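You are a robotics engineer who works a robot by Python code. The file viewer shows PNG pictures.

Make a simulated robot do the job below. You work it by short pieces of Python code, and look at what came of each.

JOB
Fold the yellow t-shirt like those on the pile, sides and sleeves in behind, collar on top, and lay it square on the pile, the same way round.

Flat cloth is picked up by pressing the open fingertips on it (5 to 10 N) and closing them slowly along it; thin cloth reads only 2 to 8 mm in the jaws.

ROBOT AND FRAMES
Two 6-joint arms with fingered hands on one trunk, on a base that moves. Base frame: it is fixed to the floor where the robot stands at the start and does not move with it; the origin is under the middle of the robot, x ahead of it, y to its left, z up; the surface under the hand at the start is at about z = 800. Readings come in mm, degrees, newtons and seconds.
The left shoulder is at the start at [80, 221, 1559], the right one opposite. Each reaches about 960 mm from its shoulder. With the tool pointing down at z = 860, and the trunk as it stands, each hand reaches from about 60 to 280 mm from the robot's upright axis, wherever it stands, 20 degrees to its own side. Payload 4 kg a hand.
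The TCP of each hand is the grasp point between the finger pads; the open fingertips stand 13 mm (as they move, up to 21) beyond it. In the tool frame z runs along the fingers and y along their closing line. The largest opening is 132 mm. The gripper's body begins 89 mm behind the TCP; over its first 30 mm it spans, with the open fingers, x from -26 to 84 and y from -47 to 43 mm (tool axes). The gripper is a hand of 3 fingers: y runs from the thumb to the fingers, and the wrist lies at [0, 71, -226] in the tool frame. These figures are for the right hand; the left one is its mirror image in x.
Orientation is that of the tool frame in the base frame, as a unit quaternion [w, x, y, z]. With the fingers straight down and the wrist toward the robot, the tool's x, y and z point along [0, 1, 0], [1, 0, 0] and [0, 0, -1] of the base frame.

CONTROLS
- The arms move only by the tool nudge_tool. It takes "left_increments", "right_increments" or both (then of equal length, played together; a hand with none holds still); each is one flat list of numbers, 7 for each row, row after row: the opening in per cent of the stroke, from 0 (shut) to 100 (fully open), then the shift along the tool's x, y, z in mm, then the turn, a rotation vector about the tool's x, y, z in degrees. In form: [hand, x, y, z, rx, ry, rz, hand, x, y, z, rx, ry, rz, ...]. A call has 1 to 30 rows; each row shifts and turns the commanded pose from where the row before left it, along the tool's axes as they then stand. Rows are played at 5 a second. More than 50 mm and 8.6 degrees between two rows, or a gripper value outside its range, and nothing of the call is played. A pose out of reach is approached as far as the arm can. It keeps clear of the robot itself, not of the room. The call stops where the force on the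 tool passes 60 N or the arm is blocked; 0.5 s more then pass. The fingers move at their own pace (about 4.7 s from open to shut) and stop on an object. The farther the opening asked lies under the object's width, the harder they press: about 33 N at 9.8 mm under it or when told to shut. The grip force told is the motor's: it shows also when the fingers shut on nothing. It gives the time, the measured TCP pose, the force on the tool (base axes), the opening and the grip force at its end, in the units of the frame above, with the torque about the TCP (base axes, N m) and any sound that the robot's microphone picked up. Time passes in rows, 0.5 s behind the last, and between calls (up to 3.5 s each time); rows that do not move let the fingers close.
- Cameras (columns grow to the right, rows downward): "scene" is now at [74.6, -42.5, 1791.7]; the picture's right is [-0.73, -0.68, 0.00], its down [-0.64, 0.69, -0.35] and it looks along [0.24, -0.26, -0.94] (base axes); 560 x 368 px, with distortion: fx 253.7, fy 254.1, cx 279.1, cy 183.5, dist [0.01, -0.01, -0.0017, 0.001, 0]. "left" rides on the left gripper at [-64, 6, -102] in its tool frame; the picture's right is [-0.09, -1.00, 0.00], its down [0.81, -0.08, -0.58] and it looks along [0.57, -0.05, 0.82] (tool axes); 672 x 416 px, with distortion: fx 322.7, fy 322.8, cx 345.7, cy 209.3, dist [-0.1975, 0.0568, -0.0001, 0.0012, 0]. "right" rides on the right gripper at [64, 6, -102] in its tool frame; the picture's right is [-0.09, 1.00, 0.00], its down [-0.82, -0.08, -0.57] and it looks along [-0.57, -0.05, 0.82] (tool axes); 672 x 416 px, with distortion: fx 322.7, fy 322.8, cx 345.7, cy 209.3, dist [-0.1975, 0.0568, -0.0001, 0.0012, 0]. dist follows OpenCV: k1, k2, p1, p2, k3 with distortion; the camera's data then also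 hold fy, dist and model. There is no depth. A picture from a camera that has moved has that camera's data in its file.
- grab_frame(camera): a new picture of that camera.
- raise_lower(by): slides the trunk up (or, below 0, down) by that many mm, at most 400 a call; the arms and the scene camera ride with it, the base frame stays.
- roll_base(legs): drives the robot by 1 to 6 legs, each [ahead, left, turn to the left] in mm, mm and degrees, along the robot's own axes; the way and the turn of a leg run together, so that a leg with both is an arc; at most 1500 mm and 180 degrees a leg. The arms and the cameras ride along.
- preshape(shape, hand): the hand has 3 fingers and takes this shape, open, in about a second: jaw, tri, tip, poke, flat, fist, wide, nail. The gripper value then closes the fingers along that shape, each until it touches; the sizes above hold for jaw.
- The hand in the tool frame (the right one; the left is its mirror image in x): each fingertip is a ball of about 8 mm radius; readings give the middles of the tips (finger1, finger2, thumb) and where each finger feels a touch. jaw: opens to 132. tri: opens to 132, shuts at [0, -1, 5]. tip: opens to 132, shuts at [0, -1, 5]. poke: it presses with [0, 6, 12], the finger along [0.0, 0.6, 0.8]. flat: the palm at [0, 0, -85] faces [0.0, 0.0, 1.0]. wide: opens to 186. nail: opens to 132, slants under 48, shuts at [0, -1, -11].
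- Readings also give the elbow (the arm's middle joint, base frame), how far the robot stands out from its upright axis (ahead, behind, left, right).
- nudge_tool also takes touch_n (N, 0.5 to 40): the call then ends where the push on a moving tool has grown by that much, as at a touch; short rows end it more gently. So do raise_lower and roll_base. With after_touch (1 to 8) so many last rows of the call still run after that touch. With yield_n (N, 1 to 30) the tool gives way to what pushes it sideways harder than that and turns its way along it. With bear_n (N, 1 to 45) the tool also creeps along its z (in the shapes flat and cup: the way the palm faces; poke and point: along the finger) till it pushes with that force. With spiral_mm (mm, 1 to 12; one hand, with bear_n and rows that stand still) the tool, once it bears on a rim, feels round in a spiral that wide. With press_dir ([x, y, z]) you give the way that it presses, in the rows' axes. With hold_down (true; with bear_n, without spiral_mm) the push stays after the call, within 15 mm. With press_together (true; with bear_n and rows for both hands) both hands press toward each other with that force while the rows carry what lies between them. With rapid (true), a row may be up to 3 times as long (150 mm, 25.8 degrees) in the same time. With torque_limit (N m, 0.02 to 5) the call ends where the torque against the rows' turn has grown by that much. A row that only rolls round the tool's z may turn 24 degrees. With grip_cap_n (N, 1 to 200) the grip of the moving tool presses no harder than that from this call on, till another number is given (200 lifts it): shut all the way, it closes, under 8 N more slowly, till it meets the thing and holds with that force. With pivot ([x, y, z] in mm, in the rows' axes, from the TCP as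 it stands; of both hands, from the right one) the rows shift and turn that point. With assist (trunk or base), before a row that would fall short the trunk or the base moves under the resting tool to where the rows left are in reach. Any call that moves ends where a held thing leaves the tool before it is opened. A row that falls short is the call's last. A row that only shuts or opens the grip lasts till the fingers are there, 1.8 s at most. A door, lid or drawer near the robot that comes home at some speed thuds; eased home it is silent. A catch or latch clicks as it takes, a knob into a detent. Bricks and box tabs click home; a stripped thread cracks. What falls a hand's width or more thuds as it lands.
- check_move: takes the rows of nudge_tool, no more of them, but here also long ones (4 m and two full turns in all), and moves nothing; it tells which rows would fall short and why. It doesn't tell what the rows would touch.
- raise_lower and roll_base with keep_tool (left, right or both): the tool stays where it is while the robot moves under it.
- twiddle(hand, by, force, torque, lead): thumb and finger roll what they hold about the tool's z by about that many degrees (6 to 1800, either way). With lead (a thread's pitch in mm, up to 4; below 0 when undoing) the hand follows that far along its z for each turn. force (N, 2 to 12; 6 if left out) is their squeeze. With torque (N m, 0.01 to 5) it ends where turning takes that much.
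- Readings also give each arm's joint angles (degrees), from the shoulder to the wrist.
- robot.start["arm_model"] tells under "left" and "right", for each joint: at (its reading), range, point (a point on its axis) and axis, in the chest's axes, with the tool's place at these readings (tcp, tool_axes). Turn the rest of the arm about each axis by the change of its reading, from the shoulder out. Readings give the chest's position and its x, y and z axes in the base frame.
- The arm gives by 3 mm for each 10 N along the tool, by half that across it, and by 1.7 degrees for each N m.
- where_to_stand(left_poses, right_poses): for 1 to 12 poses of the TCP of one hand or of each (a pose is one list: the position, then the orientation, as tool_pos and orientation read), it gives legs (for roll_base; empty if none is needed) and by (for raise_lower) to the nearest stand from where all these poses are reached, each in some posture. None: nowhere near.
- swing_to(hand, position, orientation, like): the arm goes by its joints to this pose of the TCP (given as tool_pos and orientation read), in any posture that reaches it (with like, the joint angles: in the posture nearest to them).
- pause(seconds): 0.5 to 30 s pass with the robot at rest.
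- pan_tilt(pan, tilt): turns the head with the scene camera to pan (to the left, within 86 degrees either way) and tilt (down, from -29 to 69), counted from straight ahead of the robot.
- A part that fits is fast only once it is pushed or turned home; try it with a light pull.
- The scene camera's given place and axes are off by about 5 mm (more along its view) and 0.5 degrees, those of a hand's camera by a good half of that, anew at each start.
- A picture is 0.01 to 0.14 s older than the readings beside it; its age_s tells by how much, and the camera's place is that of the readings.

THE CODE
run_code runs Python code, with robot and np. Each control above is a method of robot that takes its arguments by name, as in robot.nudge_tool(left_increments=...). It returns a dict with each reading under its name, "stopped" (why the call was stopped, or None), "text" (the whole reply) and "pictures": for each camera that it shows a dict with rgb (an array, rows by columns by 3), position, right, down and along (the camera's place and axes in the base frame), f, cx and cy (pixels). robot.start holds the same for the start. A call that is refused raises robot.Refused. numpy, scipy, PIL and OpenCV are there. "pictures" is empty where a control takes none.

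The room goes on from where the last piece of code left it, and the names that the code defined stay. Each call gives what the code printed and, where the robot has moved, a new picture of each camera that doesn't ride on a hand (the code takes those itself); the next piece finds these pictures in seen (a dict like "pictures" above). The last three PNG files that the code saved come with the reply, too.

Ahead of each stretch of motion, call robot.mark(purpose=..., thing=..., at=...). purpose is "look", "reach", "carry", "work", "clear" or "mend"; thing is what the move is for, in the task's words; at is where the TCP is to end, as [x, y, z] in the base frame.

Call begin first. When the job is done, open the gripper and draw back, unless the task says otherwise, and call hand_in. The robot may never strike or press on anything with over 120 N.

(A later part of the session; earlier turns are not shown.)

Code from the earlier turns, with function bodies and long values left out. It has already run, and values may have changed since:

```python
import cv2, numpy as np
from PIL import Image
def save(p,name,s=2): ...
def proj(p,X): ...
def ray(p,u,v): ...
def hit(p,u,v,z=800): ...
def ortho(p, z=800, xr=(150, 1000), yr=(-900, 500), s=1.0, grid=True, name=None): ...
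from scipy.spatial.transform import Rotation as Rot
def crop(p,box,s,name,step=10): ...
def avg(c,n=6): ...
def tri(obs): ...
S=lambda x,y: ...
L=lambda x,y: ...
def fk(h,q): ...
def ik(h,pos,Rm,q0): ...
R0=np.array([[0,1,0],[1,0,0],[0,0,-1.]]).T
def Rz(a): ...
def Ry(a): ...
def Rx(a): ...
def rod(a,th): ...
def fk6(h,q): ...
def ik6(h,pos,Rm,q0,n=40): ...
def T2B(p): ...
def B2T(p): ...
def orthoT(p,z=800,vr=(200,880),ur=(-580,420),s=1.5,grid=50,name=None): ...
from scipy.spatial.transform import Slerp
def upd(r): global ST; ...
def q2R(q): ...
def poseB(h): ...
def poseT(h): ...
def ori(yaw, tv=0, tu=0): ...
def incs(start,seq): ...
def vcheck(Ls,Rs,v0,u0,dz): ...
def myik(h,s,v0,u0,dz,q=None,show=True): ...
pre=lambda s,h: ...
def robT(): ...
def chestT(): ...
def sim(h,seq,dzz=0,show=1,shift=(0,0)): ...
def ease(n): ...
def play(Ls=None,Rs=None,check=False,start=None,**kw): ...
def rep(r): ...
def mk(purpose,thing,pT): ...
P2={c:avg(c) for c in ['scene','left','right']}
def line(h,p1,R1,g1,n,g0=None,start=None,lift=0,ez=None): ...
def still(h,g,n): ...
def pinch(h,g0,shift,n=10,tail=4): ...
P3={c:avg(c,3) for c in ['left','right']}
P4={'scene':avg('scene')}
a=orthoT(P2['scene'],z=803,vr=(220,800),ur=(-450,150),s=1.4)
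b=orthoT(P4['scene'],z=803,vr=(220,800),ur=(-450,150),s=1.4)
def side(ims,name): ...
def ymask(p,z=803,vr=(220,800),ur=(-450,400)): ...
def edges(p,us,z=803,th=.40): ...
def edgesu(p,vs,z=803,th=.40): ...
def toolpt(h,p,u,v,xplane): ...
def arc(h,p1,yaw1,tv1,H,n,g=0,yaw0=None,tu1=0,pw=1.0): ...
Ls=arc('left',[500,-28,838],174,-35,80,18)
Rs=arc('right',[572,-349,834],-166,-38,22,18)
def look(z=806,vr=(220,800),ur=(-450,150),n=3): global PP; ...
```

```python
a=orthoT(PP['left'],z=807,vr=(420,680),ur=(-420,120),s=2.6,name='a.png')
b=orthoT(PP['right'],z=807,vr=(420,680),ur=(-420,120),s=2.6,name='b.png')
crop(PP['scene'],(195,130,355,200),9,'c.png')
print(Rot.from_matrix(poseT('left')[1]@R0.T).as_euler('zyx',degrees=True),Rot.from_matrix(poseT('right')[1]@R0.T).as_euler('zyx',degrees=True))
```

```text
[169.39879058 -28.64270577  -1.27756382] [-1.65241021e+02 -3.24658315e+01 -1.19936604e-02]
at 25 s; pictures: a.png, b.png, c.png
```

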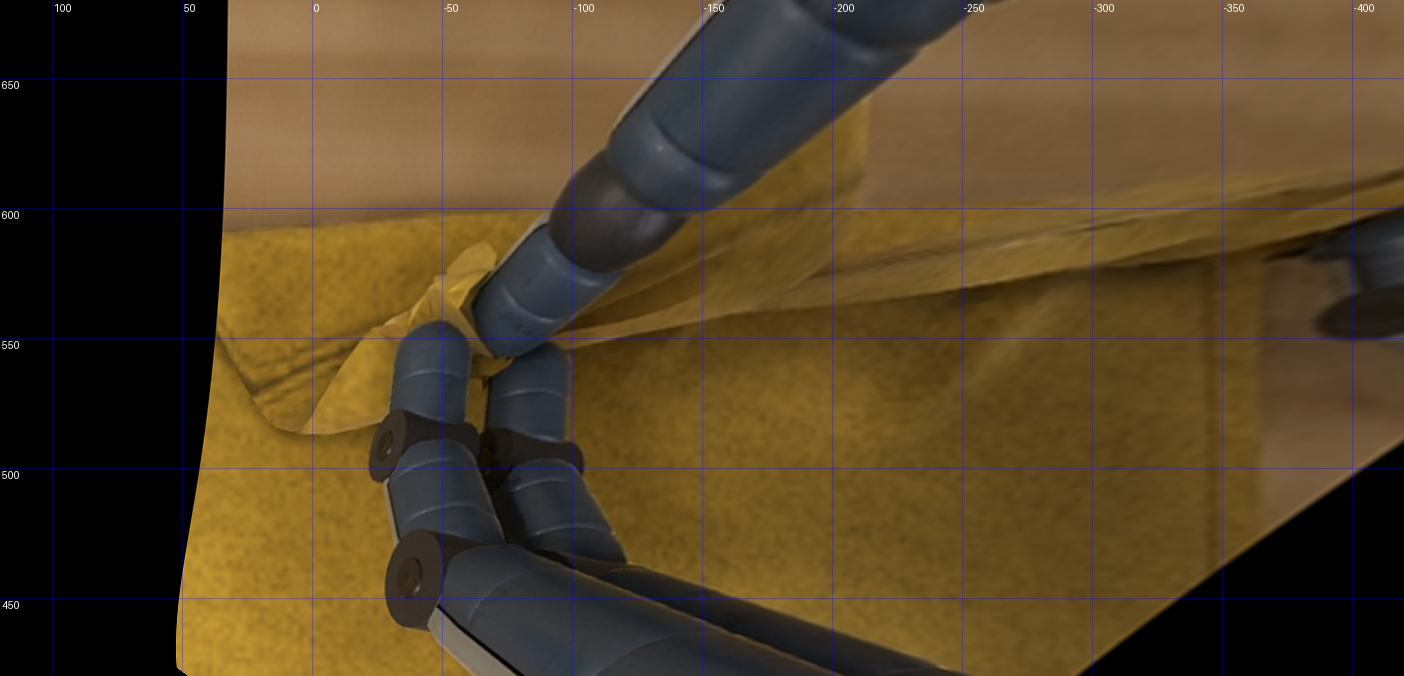

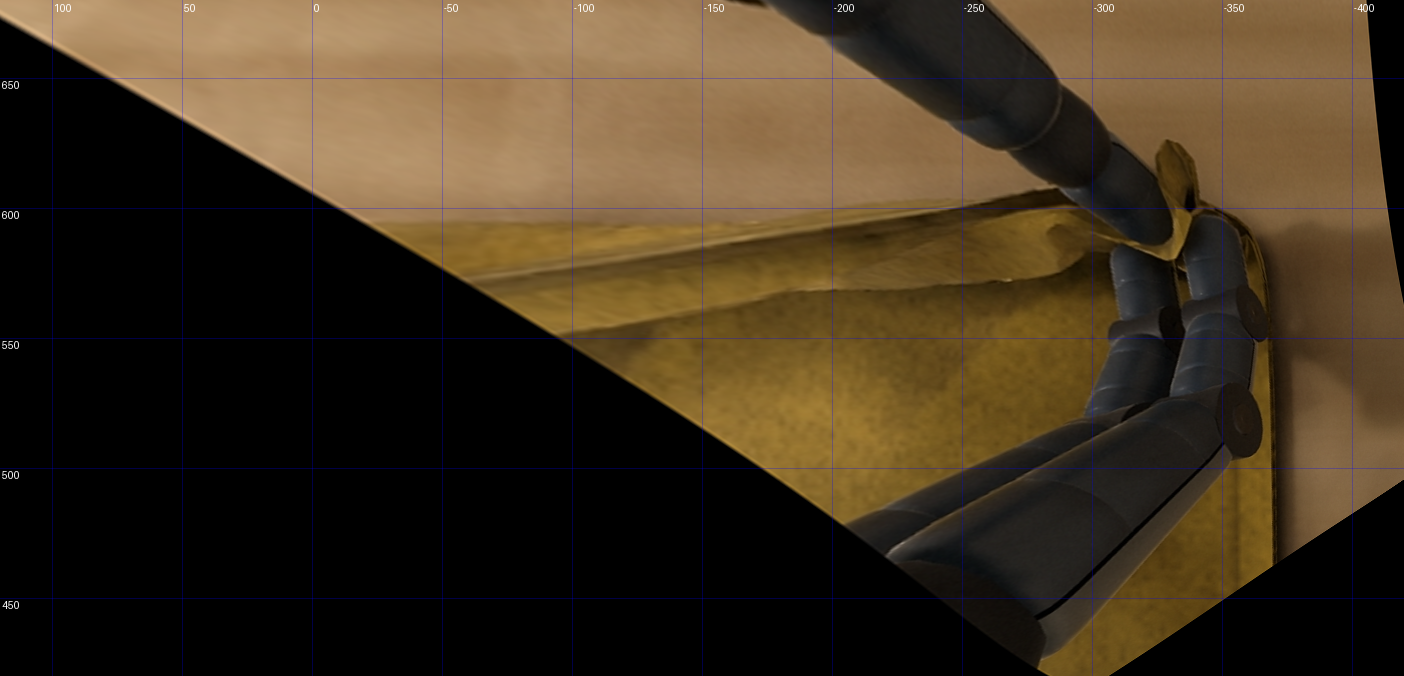

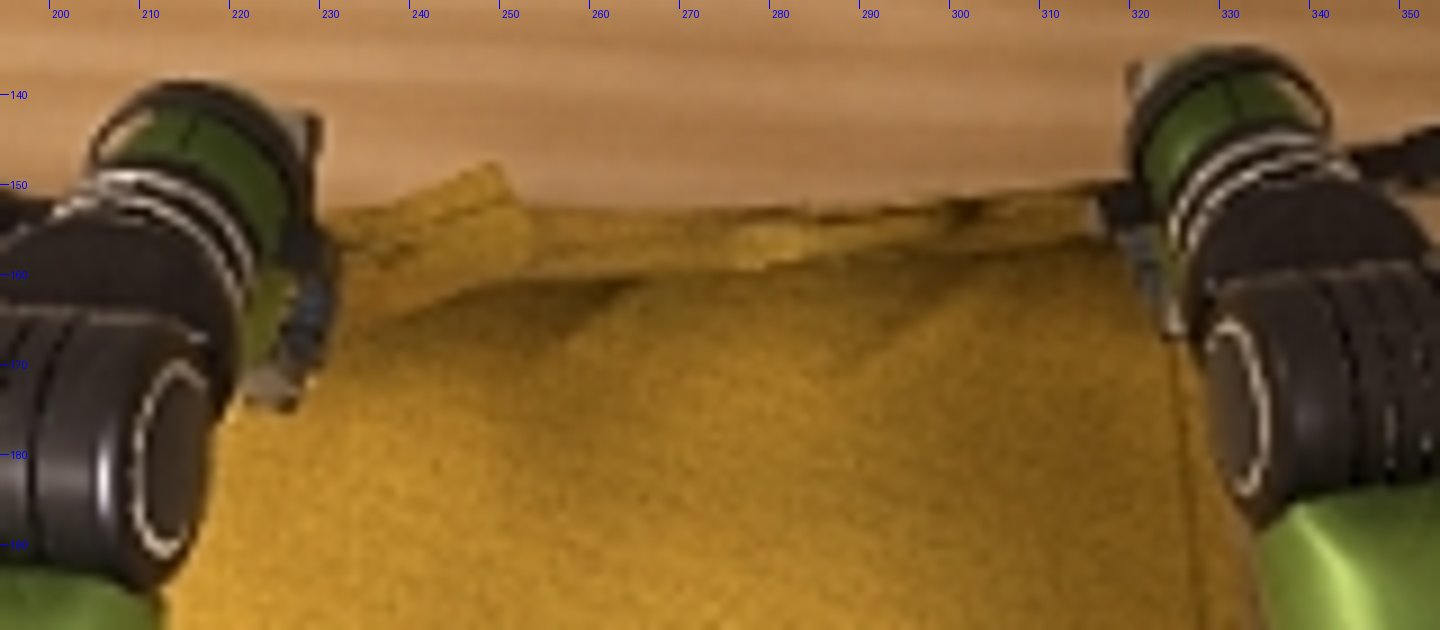

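```python
Ls=line('left',[501,-28,833],ori(166,-42),0,6); Rs=line('right',[575,-349,829],ori(-165,-42),0,6)
def release(last,yaw,tv,gap,dthumb,n,tu=0,keep='thumb'):
    # open so that the kept side moves only by dthumb
    p0,Ra,_=last; sg=-1 if keep=='thumb' else 1
    k0=p0+Ra@np.array([0,sg*6,2]); sl=Slerp([0,1],Rot.from_matrix([Ra,ori(yaw,tv,tu)])); out=[]
    for i in range(1,n+1):
        s=i/n; R=sl(s).as_matrix(); k=k0+np.array(dthumb)*s
        out.append((k-R@np.array([0,sg*(6+(gap/2+2)*s),2]),R,(8+(gap-8)*s)/1.32))
    return out
Ls+=release(Ls[-1],163,-18,42,[-10,0,0],7); Rs+=release(Rs[-1],-163,-18,42,[-10,0,0],7)
e=max(sim('left',Ls,show=3),sim('right',Rs,show=3))
if e<1:
    mk("work","yellow t-shirt, lay far side down",Ls[-1][0])
    r=play(Ls,Rs); look()
```

```text
left 0 [513. -27. 870.] [ -6.  -7. 121.   3. -44. 172.] 0.2
left 3 [504. -28. 844.] [ -6. -14. 118.   6. -26. 166.] 0.0
left 6 [497. -27. 831.] [ -6. -15. 117.   9. -24. 162.] 0.0
left 9 [484. -24. 828.] [ -5. -12. 119.   9. -40. 163.] 0.0
left 12 [470. -21. 829.] [ -4.  -8. 120.   9. -56. 163.] 0.0
right 0 [ 574. -349.  838.] [ -8.  -1. 107.   2. -34. 169.] 0.1
right 3 [ 575. -349.  832.] [ -9.  -3. 105.   2. -23. 168.] 0.0
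right 6 [ 571. -350.  827.] [ -8.  -4. 105.   3. -24. 167.] 0.0
right 9 [ 558. -353.  824.] [ -7.  -1. 107.   5. -39. 166.] 0.0
right 12 [ 544. -356.  825.] [ -7.   3. 108.   7. -54. 167.] 0.0
t 28.1 stopped: None
left [469.1 -21.1 828.3] F [ 0.4 -0.4 -0.6] gap 41.2 grip 0.1 tips [[-12.5, 28.9, 5.2], [12.1, 29.0, 4.8], [0.3, -29.2, 4.0]] q [-3.5, -9.2, 0.0, 121.3, 9.7, -55.2, 163.4]
right [ 543.5 -356.1  824.9] F [0.3 0.8 2.7] gap 42.8 grip 0.0 tips [[12.2, 29.5, 6.2], [-12.0, 30.9, 4.6], [-0.1, -30.1, 4.7]] q [-6.9, 2.5, 0.0, 108.7, 6.0, -54.4, 167.2]
  > left joints allow a turn about the tool's z of: [100.0, 0.0]
  > right joints allow a turn about the tool's z of: [0.0, -110.0]
at 28 s; pictures: scene, a.png, b.png, c.png
```

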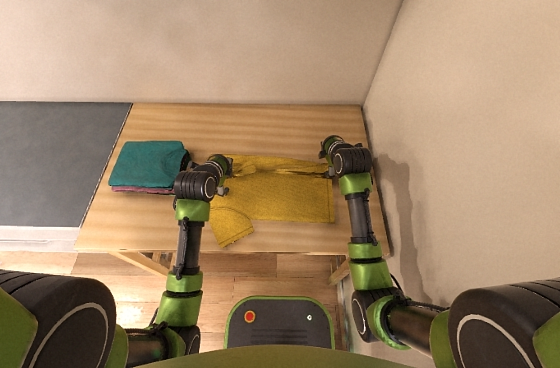

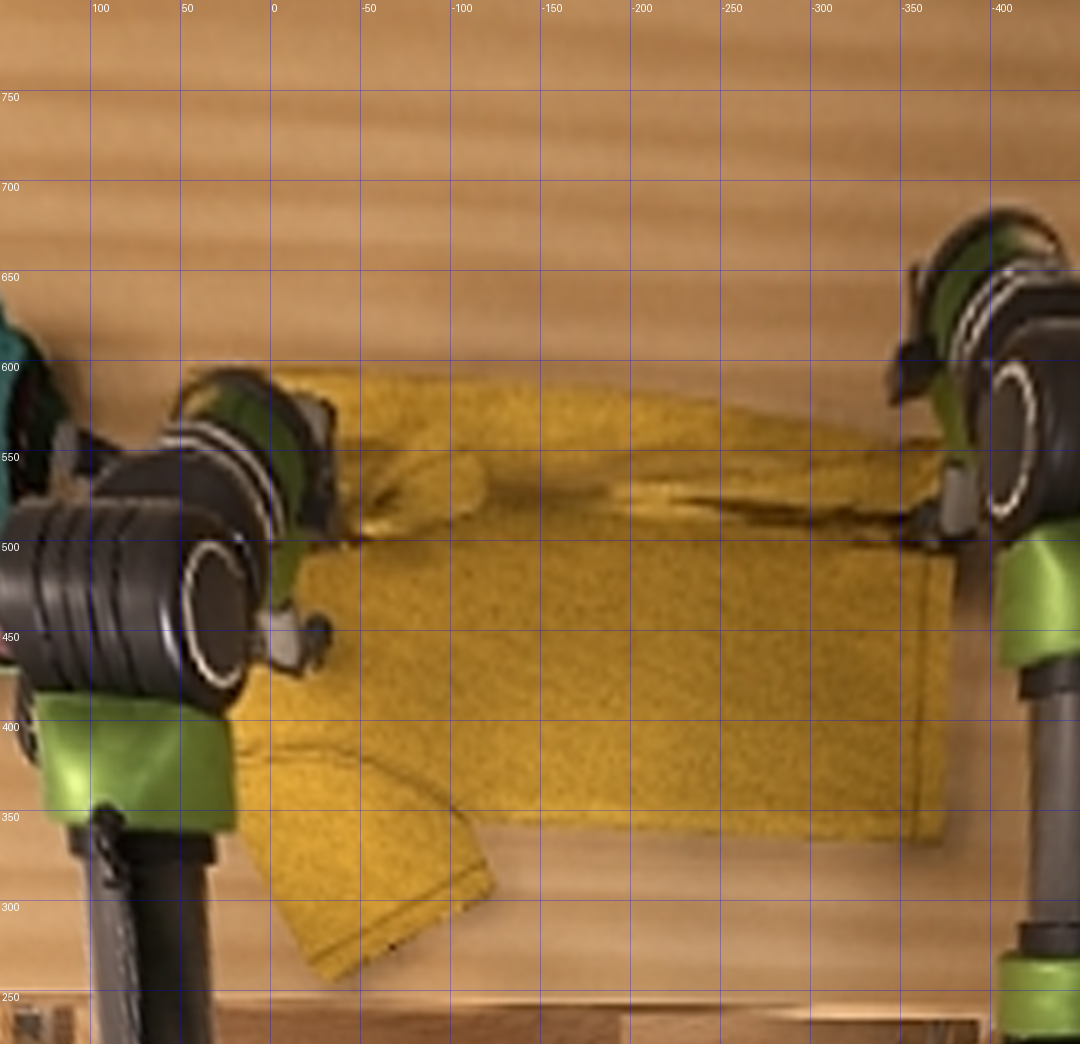

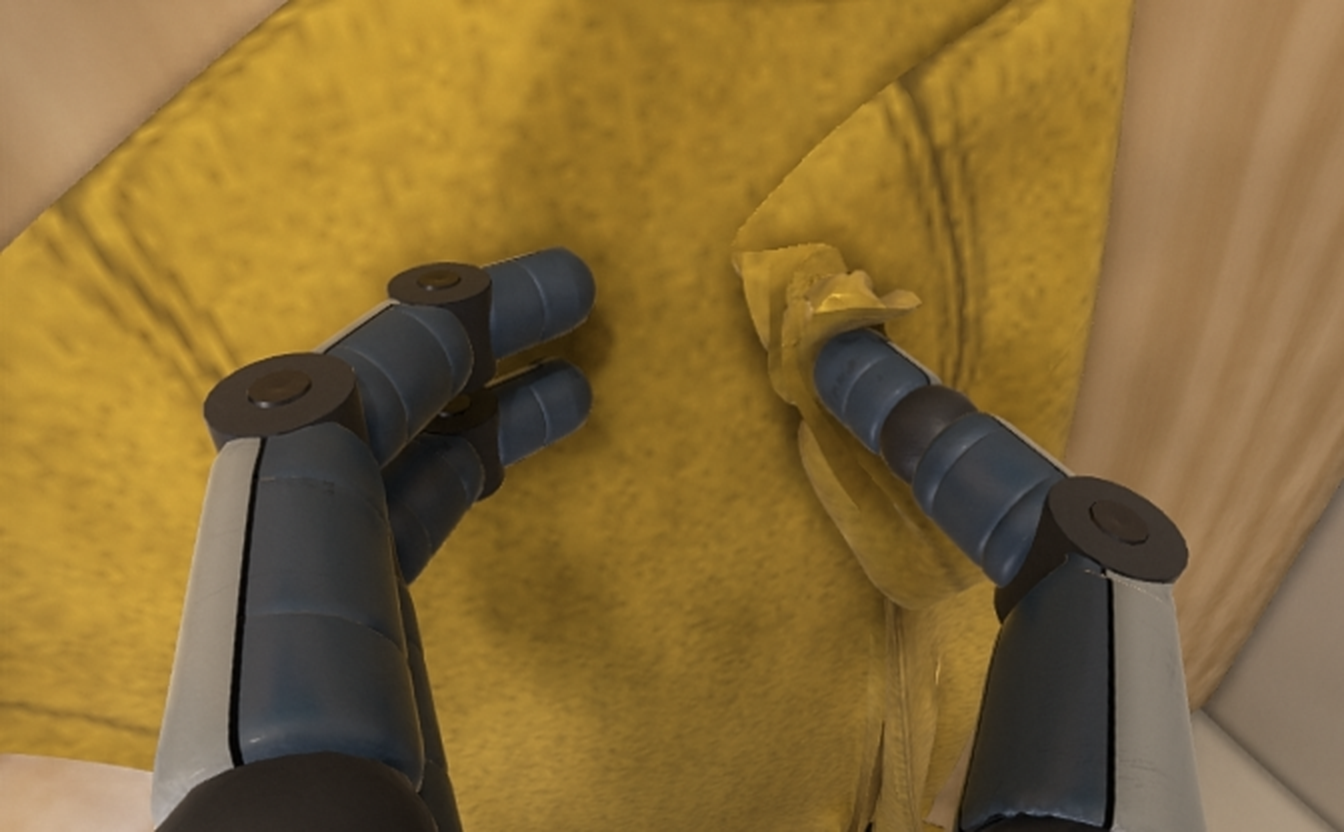

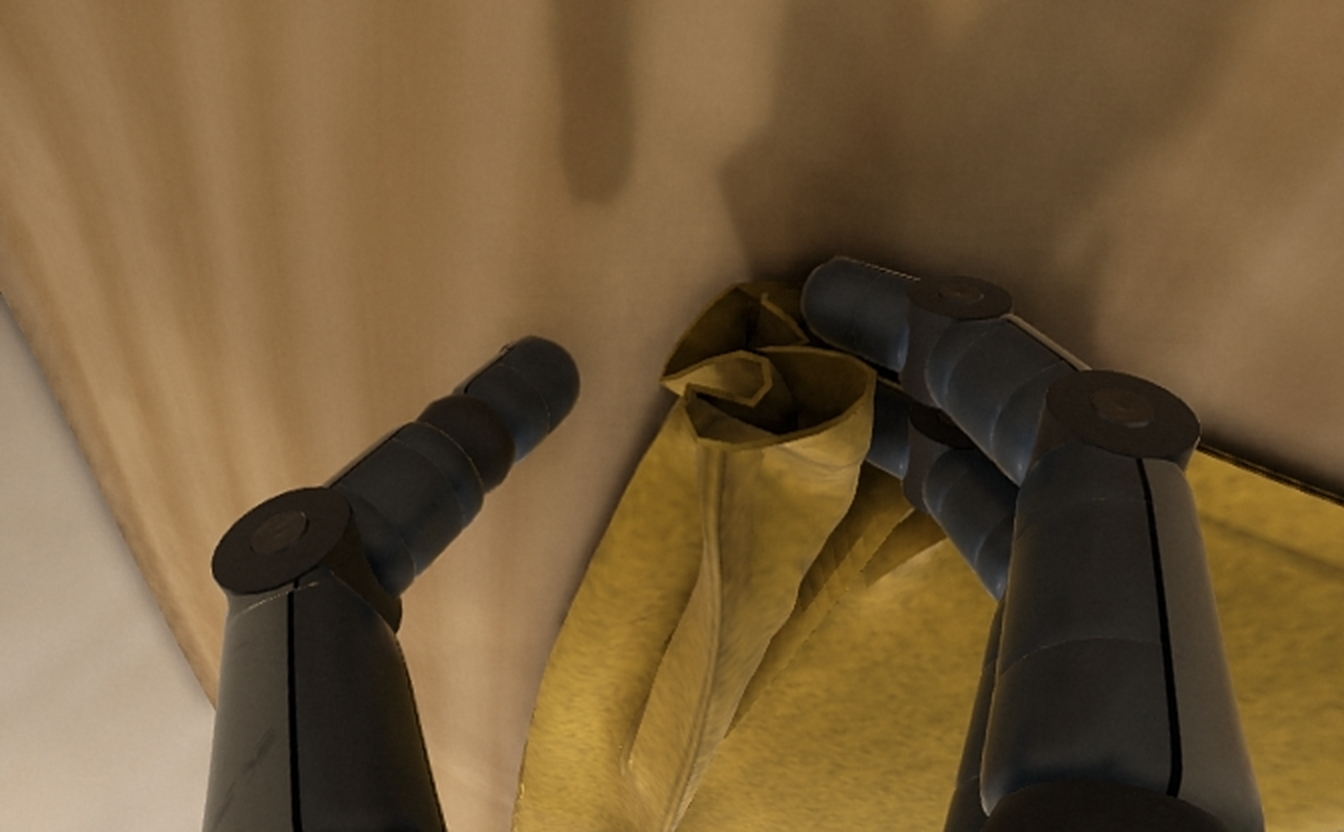

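```python
pr,Rr=poseT('right'); pl,Rl=poseT('left')
Rs=line('right',pr+[44,6,-0.7],Rr,32,8)
Ls=line('left',[428,-30,828],ori(163,0),32,8,lift=2)
e=max(sim('left',Ls,show=4),sim('right',Rs,show=4))
if e<1:
    mk("mend","yellow t-shirt, straighten far fold",Rs[-1][0])
    r=play(Ls,Rs); look()
```

```text
left 0 [466. -22. 829.] [ -4.  -8. 121.   9. -57. 164.] 0.1
left 4 [441. -27. 830.] [ -5.  -5. 121.   8. -72. 168.] 0.0
left 7 [428. -30. 828.] [ -5.  -3. 120.   8. -78. 169.] 0.1
right 0 [ 547. -356.  825.] [ -6.   3. 107.   6. -54. 167.] 0.1
right 4 [ 574. -352.  824.] [ -7.   7. 102.   6. -53. 167.] 0.1
right 7 [ 588. -350.  824.] [ -7.   9. 100.   6. -53. 167.] 0.0
t 30.6 stopped: None
left [428.6 -29.1 827.9] F [ 1.2  0.2 -0.3] gap 41.2 grip 0.0 tips [[-12.5, 28.9, 5.2], [12.1, 29.0, 4.8], [0.3, -29.2, 4.0]] q [-4.7, -3.5, 0.0, 121.3, 8.1, -78.4, 168.6]
right [ 586.8 -350.   824.6] F [-2.1  0.2  1.9] gap 41.2 grip 0.0 tips [[12.2, 29.5, 6.2], [-11.8, 28.8, 5.0], [-0.1, -30.1, 4.7]] q [-7.0, 8.9, 0.0, 100.8, 6.0, -52.9, 167.1]
  > left joints allow a turn about the tool's z of: [70.0, 0.0]
  > right joints allow a turn about the tool's z of: [0.0, -110.0]
at 31 s; pictures: scene, a.png, b.png, c.png
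```

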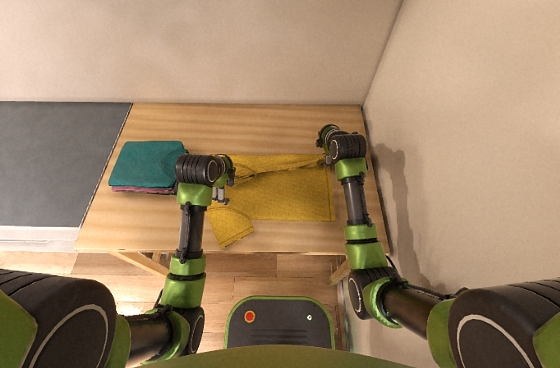

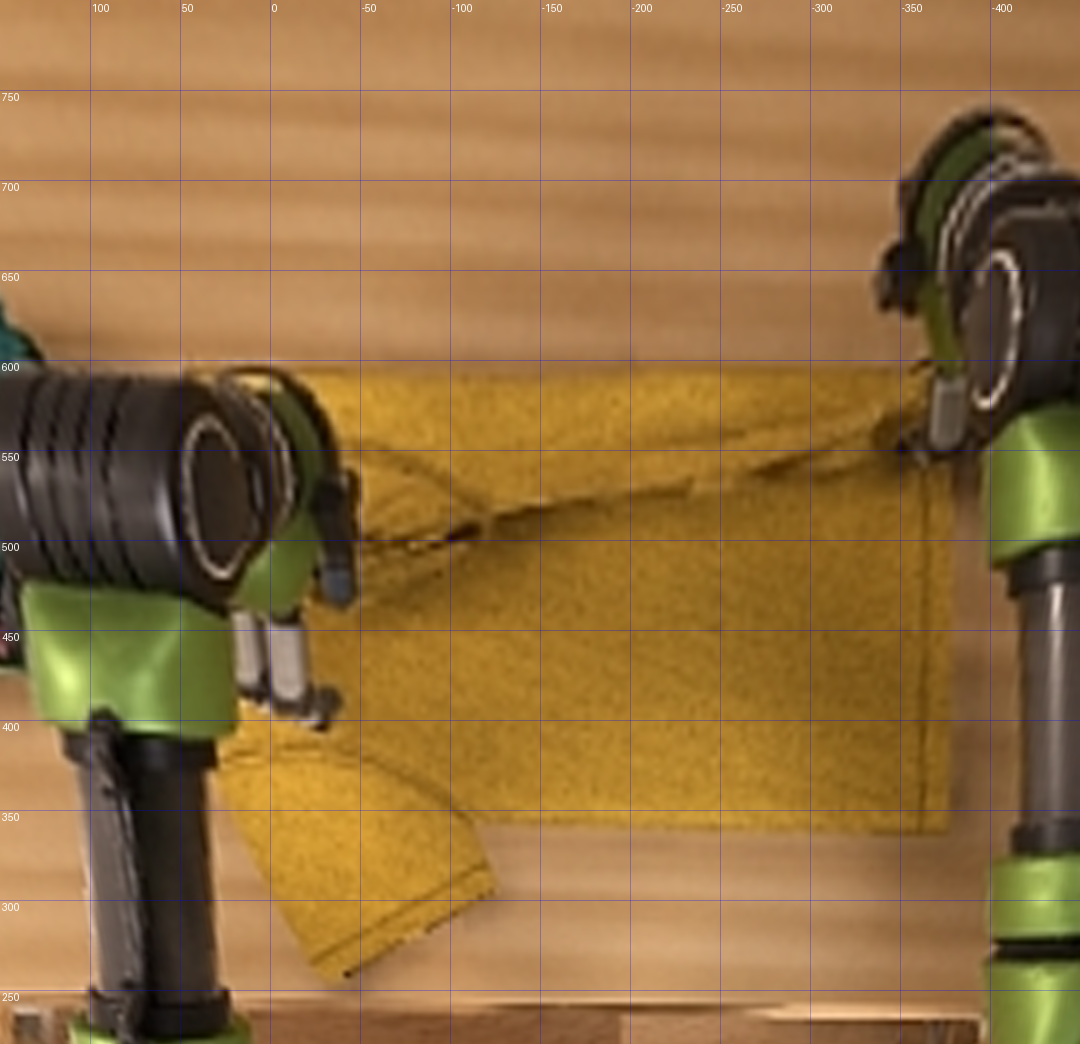

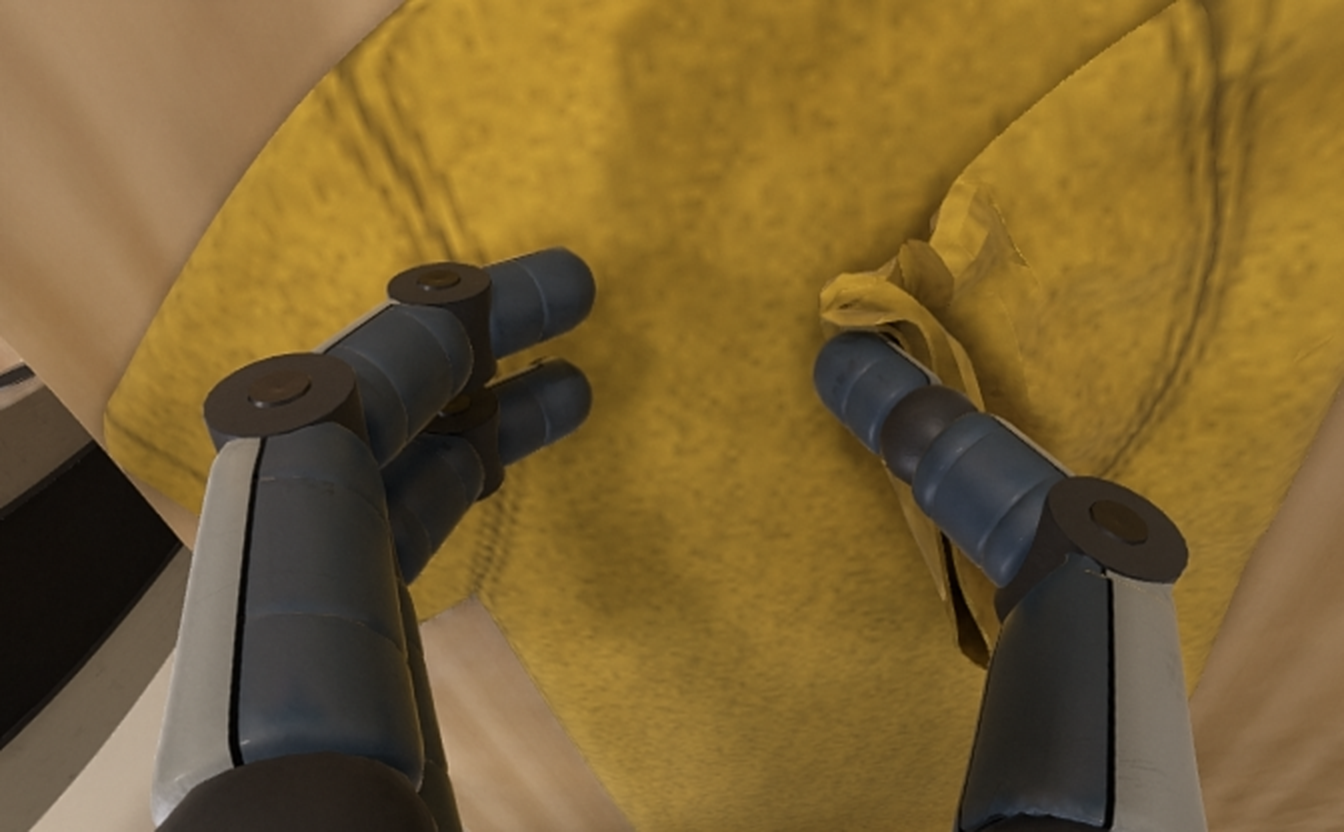

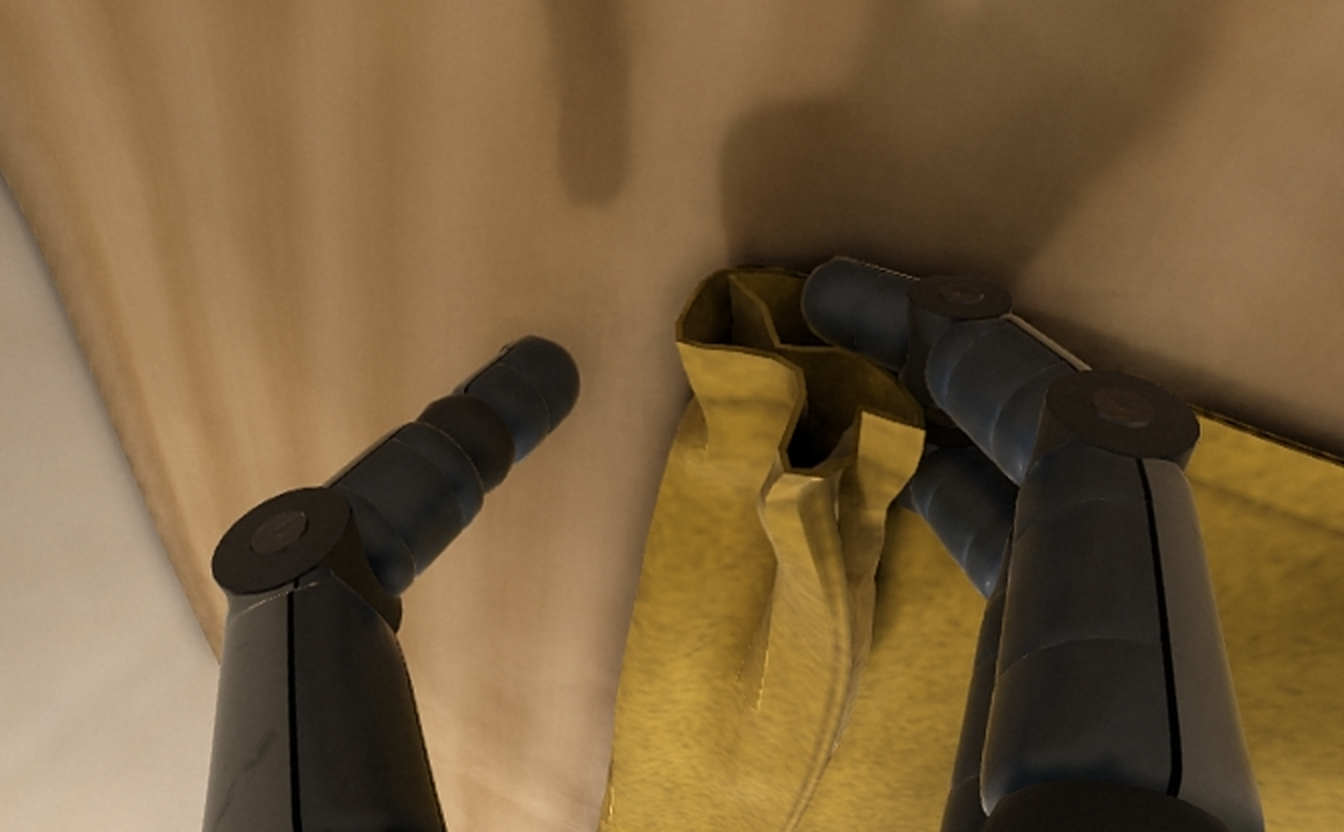

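```python
pr,Rr=poseT('right'); pl,Rl=poseT('left')
Rs=[(pr+[0,0,3],ori(-163,-15),32),(pr+[-4,-1,5],ori(-163,-11),32)]
Rs+=line('right',[500,-358,829],ori(-161,0),32,9,start=Rs[-1][:2])
Ls=line('left',[392,-30,826],ori(160,0),32,11)
e=max(sim('left',Ls,show=4),sim('right',Rs,show=4))
if e<1:
    mk("work","yellow t-shirt, smooth far flap",Rs[-1][0])
    r=play(Ls,Rs); look()
```

```text
left 0 [427. -29. 828.] [ -5.  -3. 121.   8. -78. 169.] 0.0
left 4 [413. -29. 827.] [ -5.  -5. 123.   9. -78. 168.] 0.0
left 8 [396. -30. 826.] [ -5.  -8. 125.  10. -79. 167.] 0.0
left 10 [392. -30. 826.] [ -5.  -8. 126.  10. -79. 166.] 0.0
right 0 [ 587. -350.  828.] [ -6.  11.  99.   7. -56. 167.] 0.0
right 4 [ 561. -353.  829.] [ -6.  11. 101.   7. -66. 168.] 0.1
right 8 [ 512. -357.  829.] [ -6.   8. 107.   9. -75. 168.] 0.1
right 10 [ 500. -358.  829.] [ -6.   8. 108.   9. -77. 168.] 0.0
t 33.4 stopped: None
left [391.8 -30.3 825.7] F [ 0.3 -0.2 -0.1] gap 41.2 grip 0.1 tips [[-12.5, 28.9, 5.2], [12.1, 29.0, 4.8], [0.3, -29.2, 4.0]] q [-4.8, -9.0, 0.0, 126.4, 9.9, -78.6, 166.2]
right [ 501.4 -358.   827.4] F [0.6 0.1 0.1] gap 40.8 grip 0.0 tips [[12.2, 29.5, 6.2], [-11.8, 28.8, 5.0], [-0.1, -30.1, 4.7]] q [-5.8, 7.2, 0.0, 108.9, 8.8, -76.6, 167.9]
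  > left joints allow a turn about the tool's z of: [70.0, 0.0]
  > right joints allow a turn about the tool's z of: [0.0, -80.0]
at 33 s; pictures: scene, a.png, b.png, c.png
```

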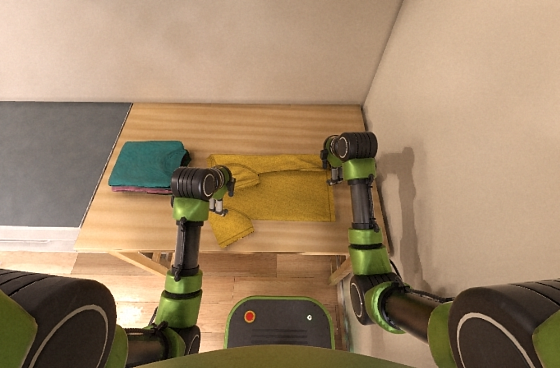

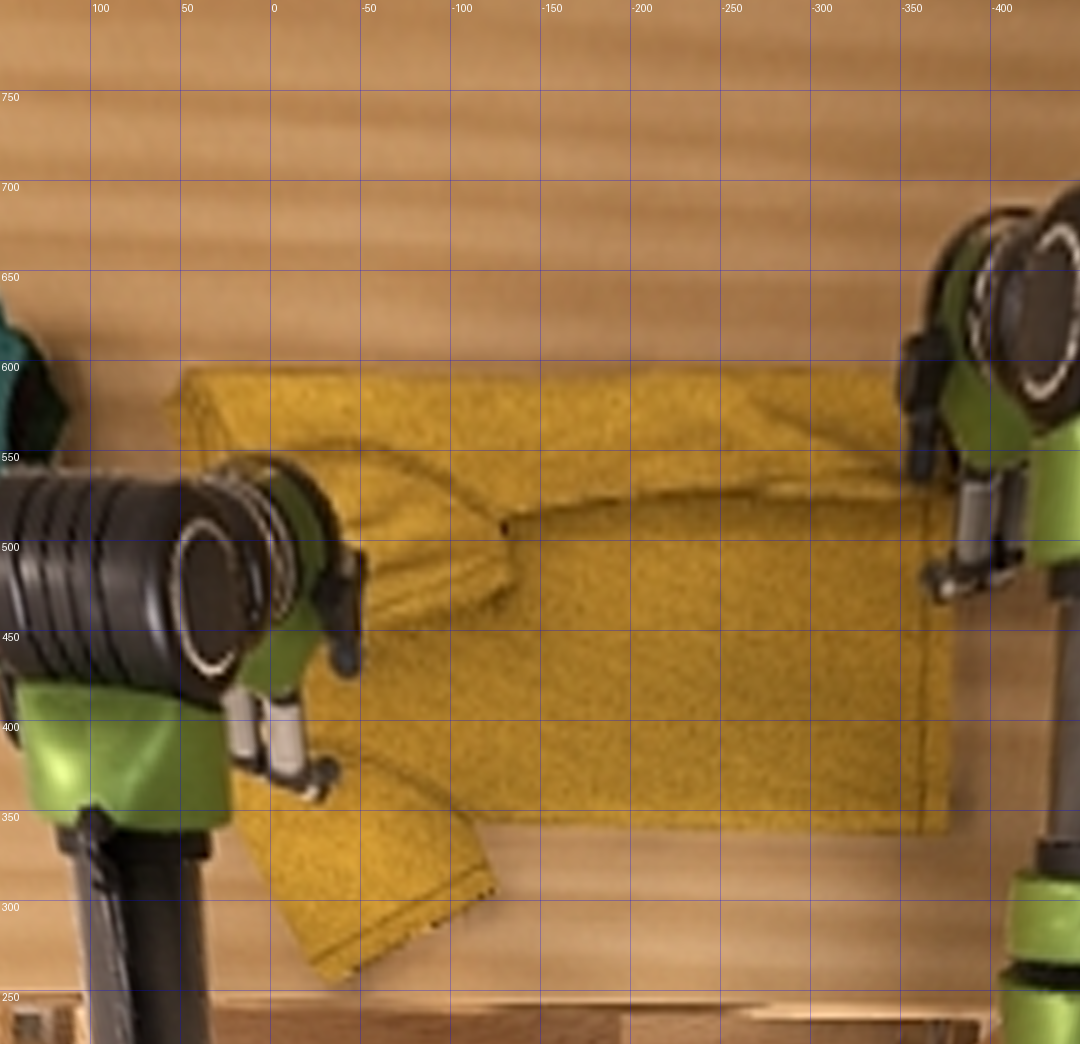

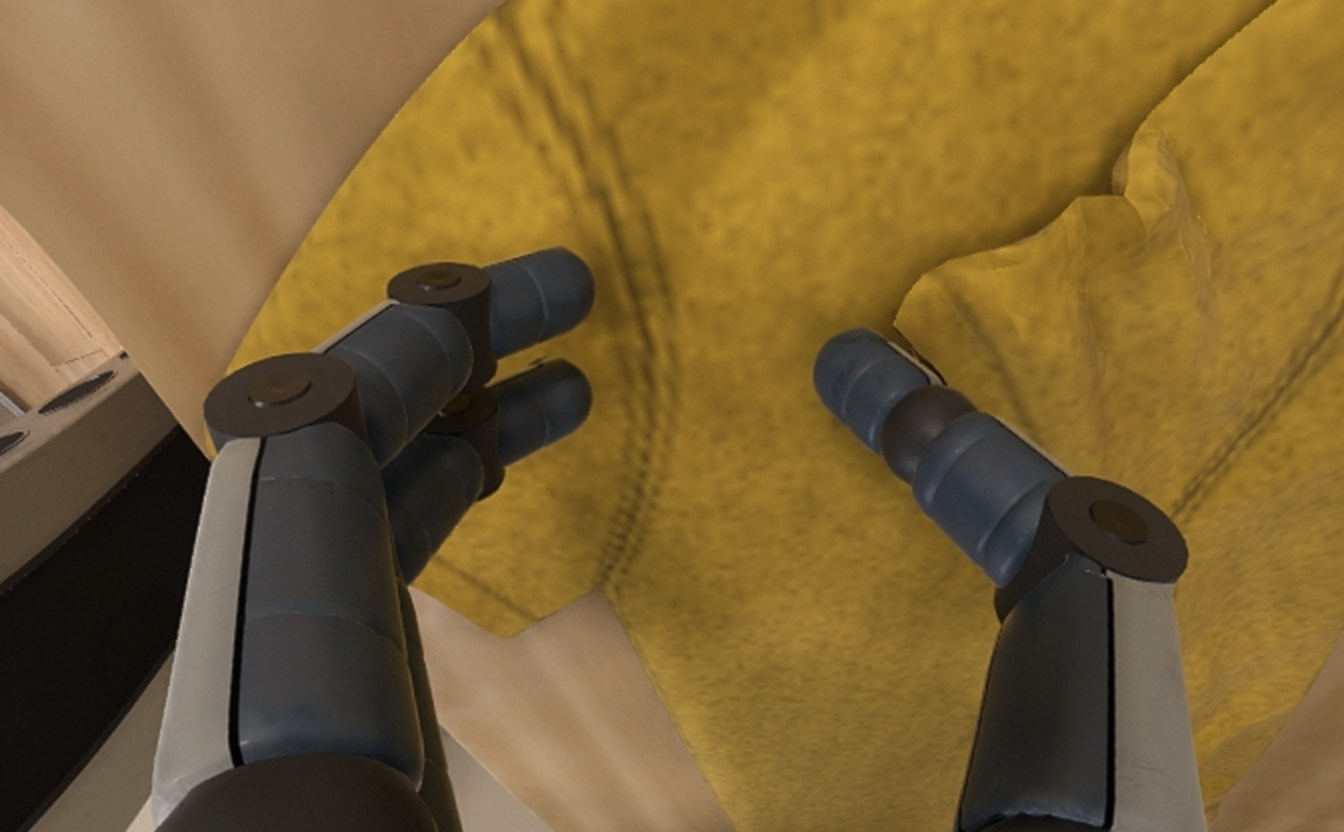

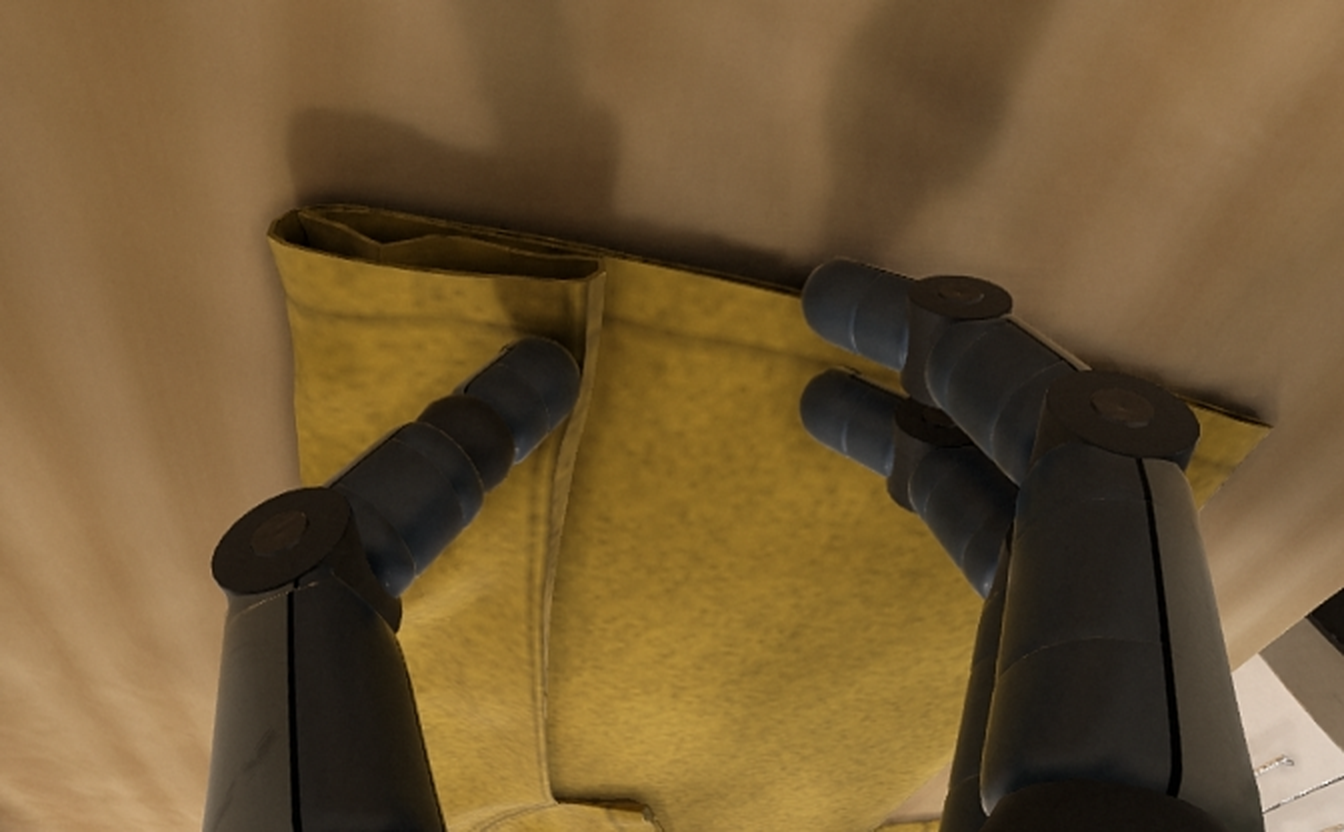

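```python
a=orthoT(PP['left'],z=804,vr=(230,630),ur=(-400,100),s=2.6,name='a.png')
b=orthoT(PP['right'],z=804,vr=(230,630),ur=(-400,100),s=2.6,name='b.png')
H=lambda c,u,v,z=804:B2T(hit(PP[c],u/2,v/2,z)).round(1)
print('near hem corner',H('right',1270,426),'far fold at hem',H('right',268,232,810),H('right',300,480,808),'flap edge',H('right',604,265,810))
print('near armpit',H('left',603,590),'near cuff low',H('left',510,638),'far sleeve tip',H('left',895,322,808))
```

```text
near hem corner [ 337.  -370.5  804. ] far fold at hem [ 592.3 -363.3  810. ] [ 593.8 -291.5  808. ] flap edge [ 521.1 -370.2  810. ]
near armpit [ 344.6 -104.8  804. ] near cuff low [ 306.4 -120.9  804. ] far sleeve tip [433.6 -36.2 808. ]
at 33 s; pictures: a.png, b.png
```

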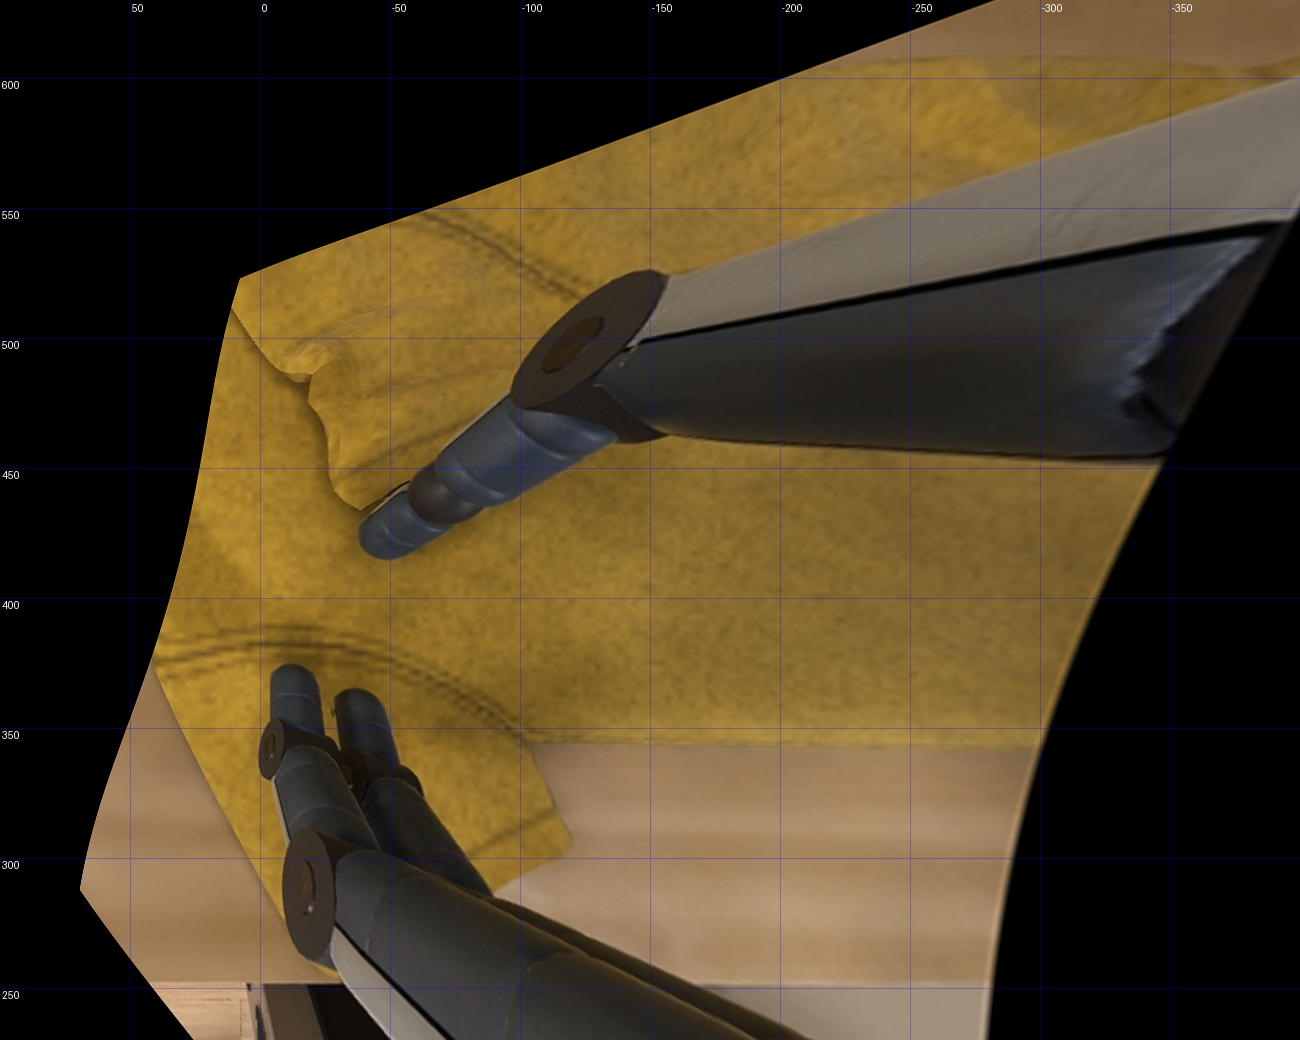

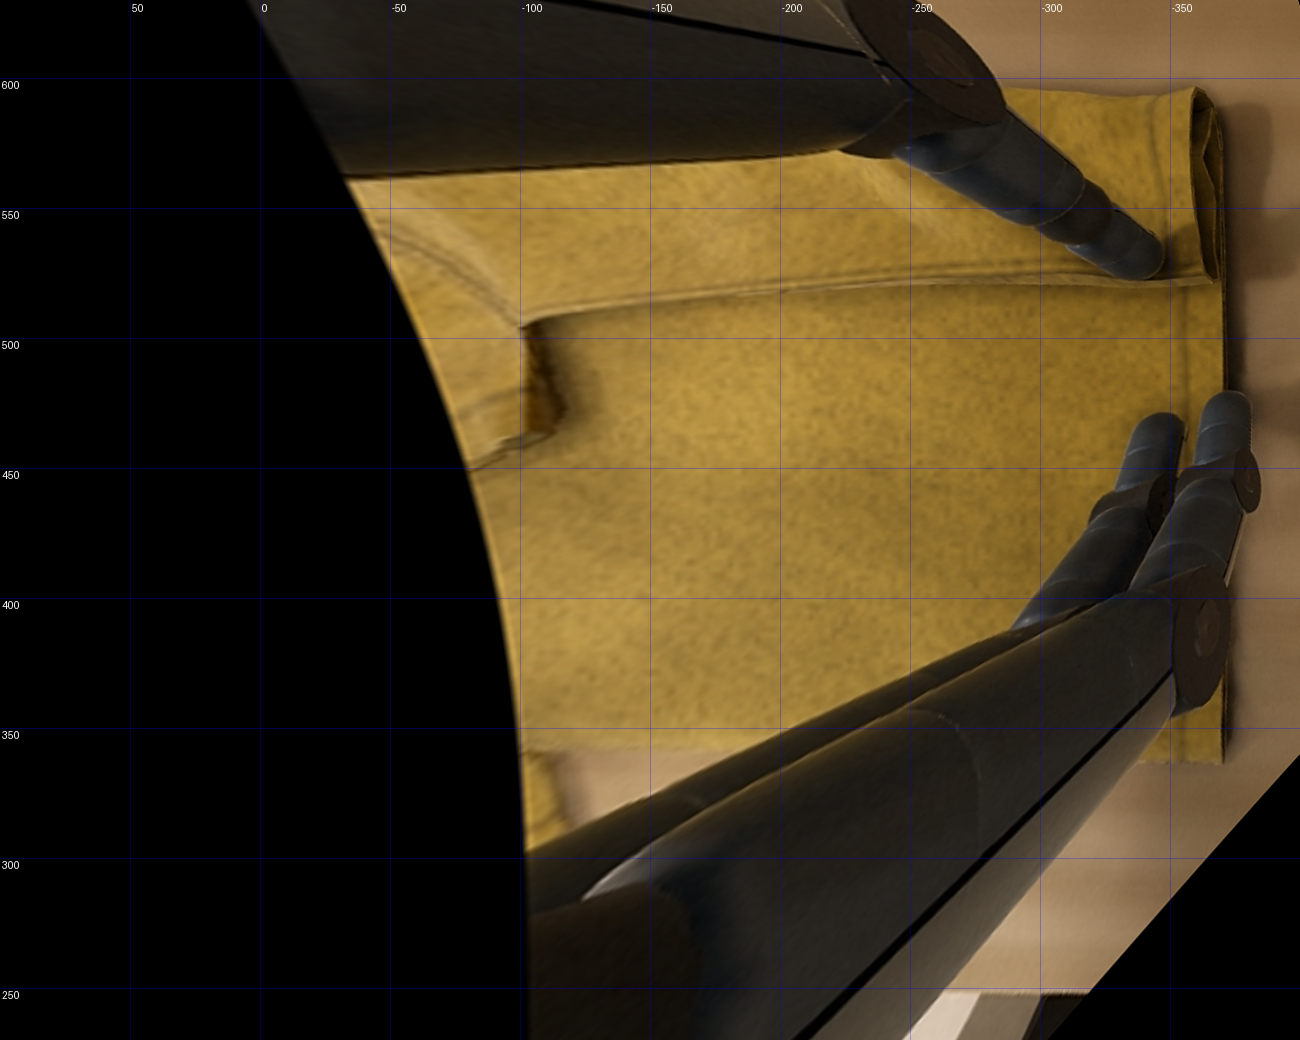

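```python
Ls=line('left',[287,-47,823],ori(157),24,8,g0=32,lift=10); Rs=line('right',[365,-345,823],ori(-158),24,8,g0=32,lift=14)
e=max(sim('left',Ls,show=4),sim('right',Rs,show=4))
if e<1:
    mk("reach","yellow t-shirt, near sleeve and near hem corner",[287,-47,816])
    r=play(Ls,Rs)
    if not r['stopped']:
        r=play(still('left',24,5),still('right',24,5),bear_n=7)
    look()
```

```text
left 0 [385. -31. 828.] [ -5.  -9. 127.  10. -79. 166.] 0.0
left 4 [320. -42. 832.] [ -9. -19. 136.   9. -78. 168.] 0.0
left 7 [287. -47. 823.] [-11. -25. 138.   8. -74. 169.] 0.1
right 0 [ 492. -357.  830.] [ -6.   6. 110.   9. -77. 168.] 0.0
right 4 [ 408. -349.  836.] [ -8.  -5. 124.   8. -80. 169.] 0.0
right 7 [ 365. -345.  823.] [-10. -12. 129.   8. -77. 169.] 0.2
t 35.4 stopped: None
left [286.2 -46.9 823.4] F [ 0.4 -0.2  0.7] gap 33.2 grip 0.0 tips [[-11.9, 23.4, 5.0], [12.5, 24.0, 4.6], [0.5, -24.9, 3.9]] q [-11.3, -26.1, 0.0, 138.9, 7.5, -73.6, 168.8]
right [ 364.5 -345.7  823.4] F [0.4 0.1 0.3] gap 33.5 grip 0.1 tips [[12.0, 24.6, 5.1], [-12.8, 23.8, 5.1], [0.1, -25.3, 3.5]] q [-10.5, -12.9, 0.0, 129.3, 7.7, -76.7, 169.3]
  > left joints allow a turn about the tool's z of: [70.0, 0.0]
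  > right joints allow a turn about the tool's z of: [0.0, -70.0]
t 37.1 stopped: None
left [286.3 -47.  815.9] F [-0.4  0.3  9.9] gap 32.0 grip 0.0 tips [[-11.9, 23.4, 5.0], [12.5, 24.0, 4.6], [0.5, -24.9, 3.9]] q [-11.0, -26.3, 0.0, 137.7, 8.1, -72.2, 167.9]
right [ 364.4 -345.4  814.7] F [-0.1  0.3  7.5] gap 31.5 grip 5.2 tips [[11.8, 22.0, 3.6], [-11.3, 21.6, 5.1], [-0.2, -22.6, 2.6]] q [-10.5, -13.3, 0.0, 128.0, 7.7, -75.1, 169.1]
  > left_mean force: [0.2, -0.03, 3.38]
  > right_mean force: [0.05, -0.11, 3.56]
  > left joints allow a turn about the tool's z of: [70.0, 0.0]
  > right joints allow a turn about the tool's z of: [0.0, -80.0]
at 37 s; pictures: scene, a.png, b.png, c.png
```

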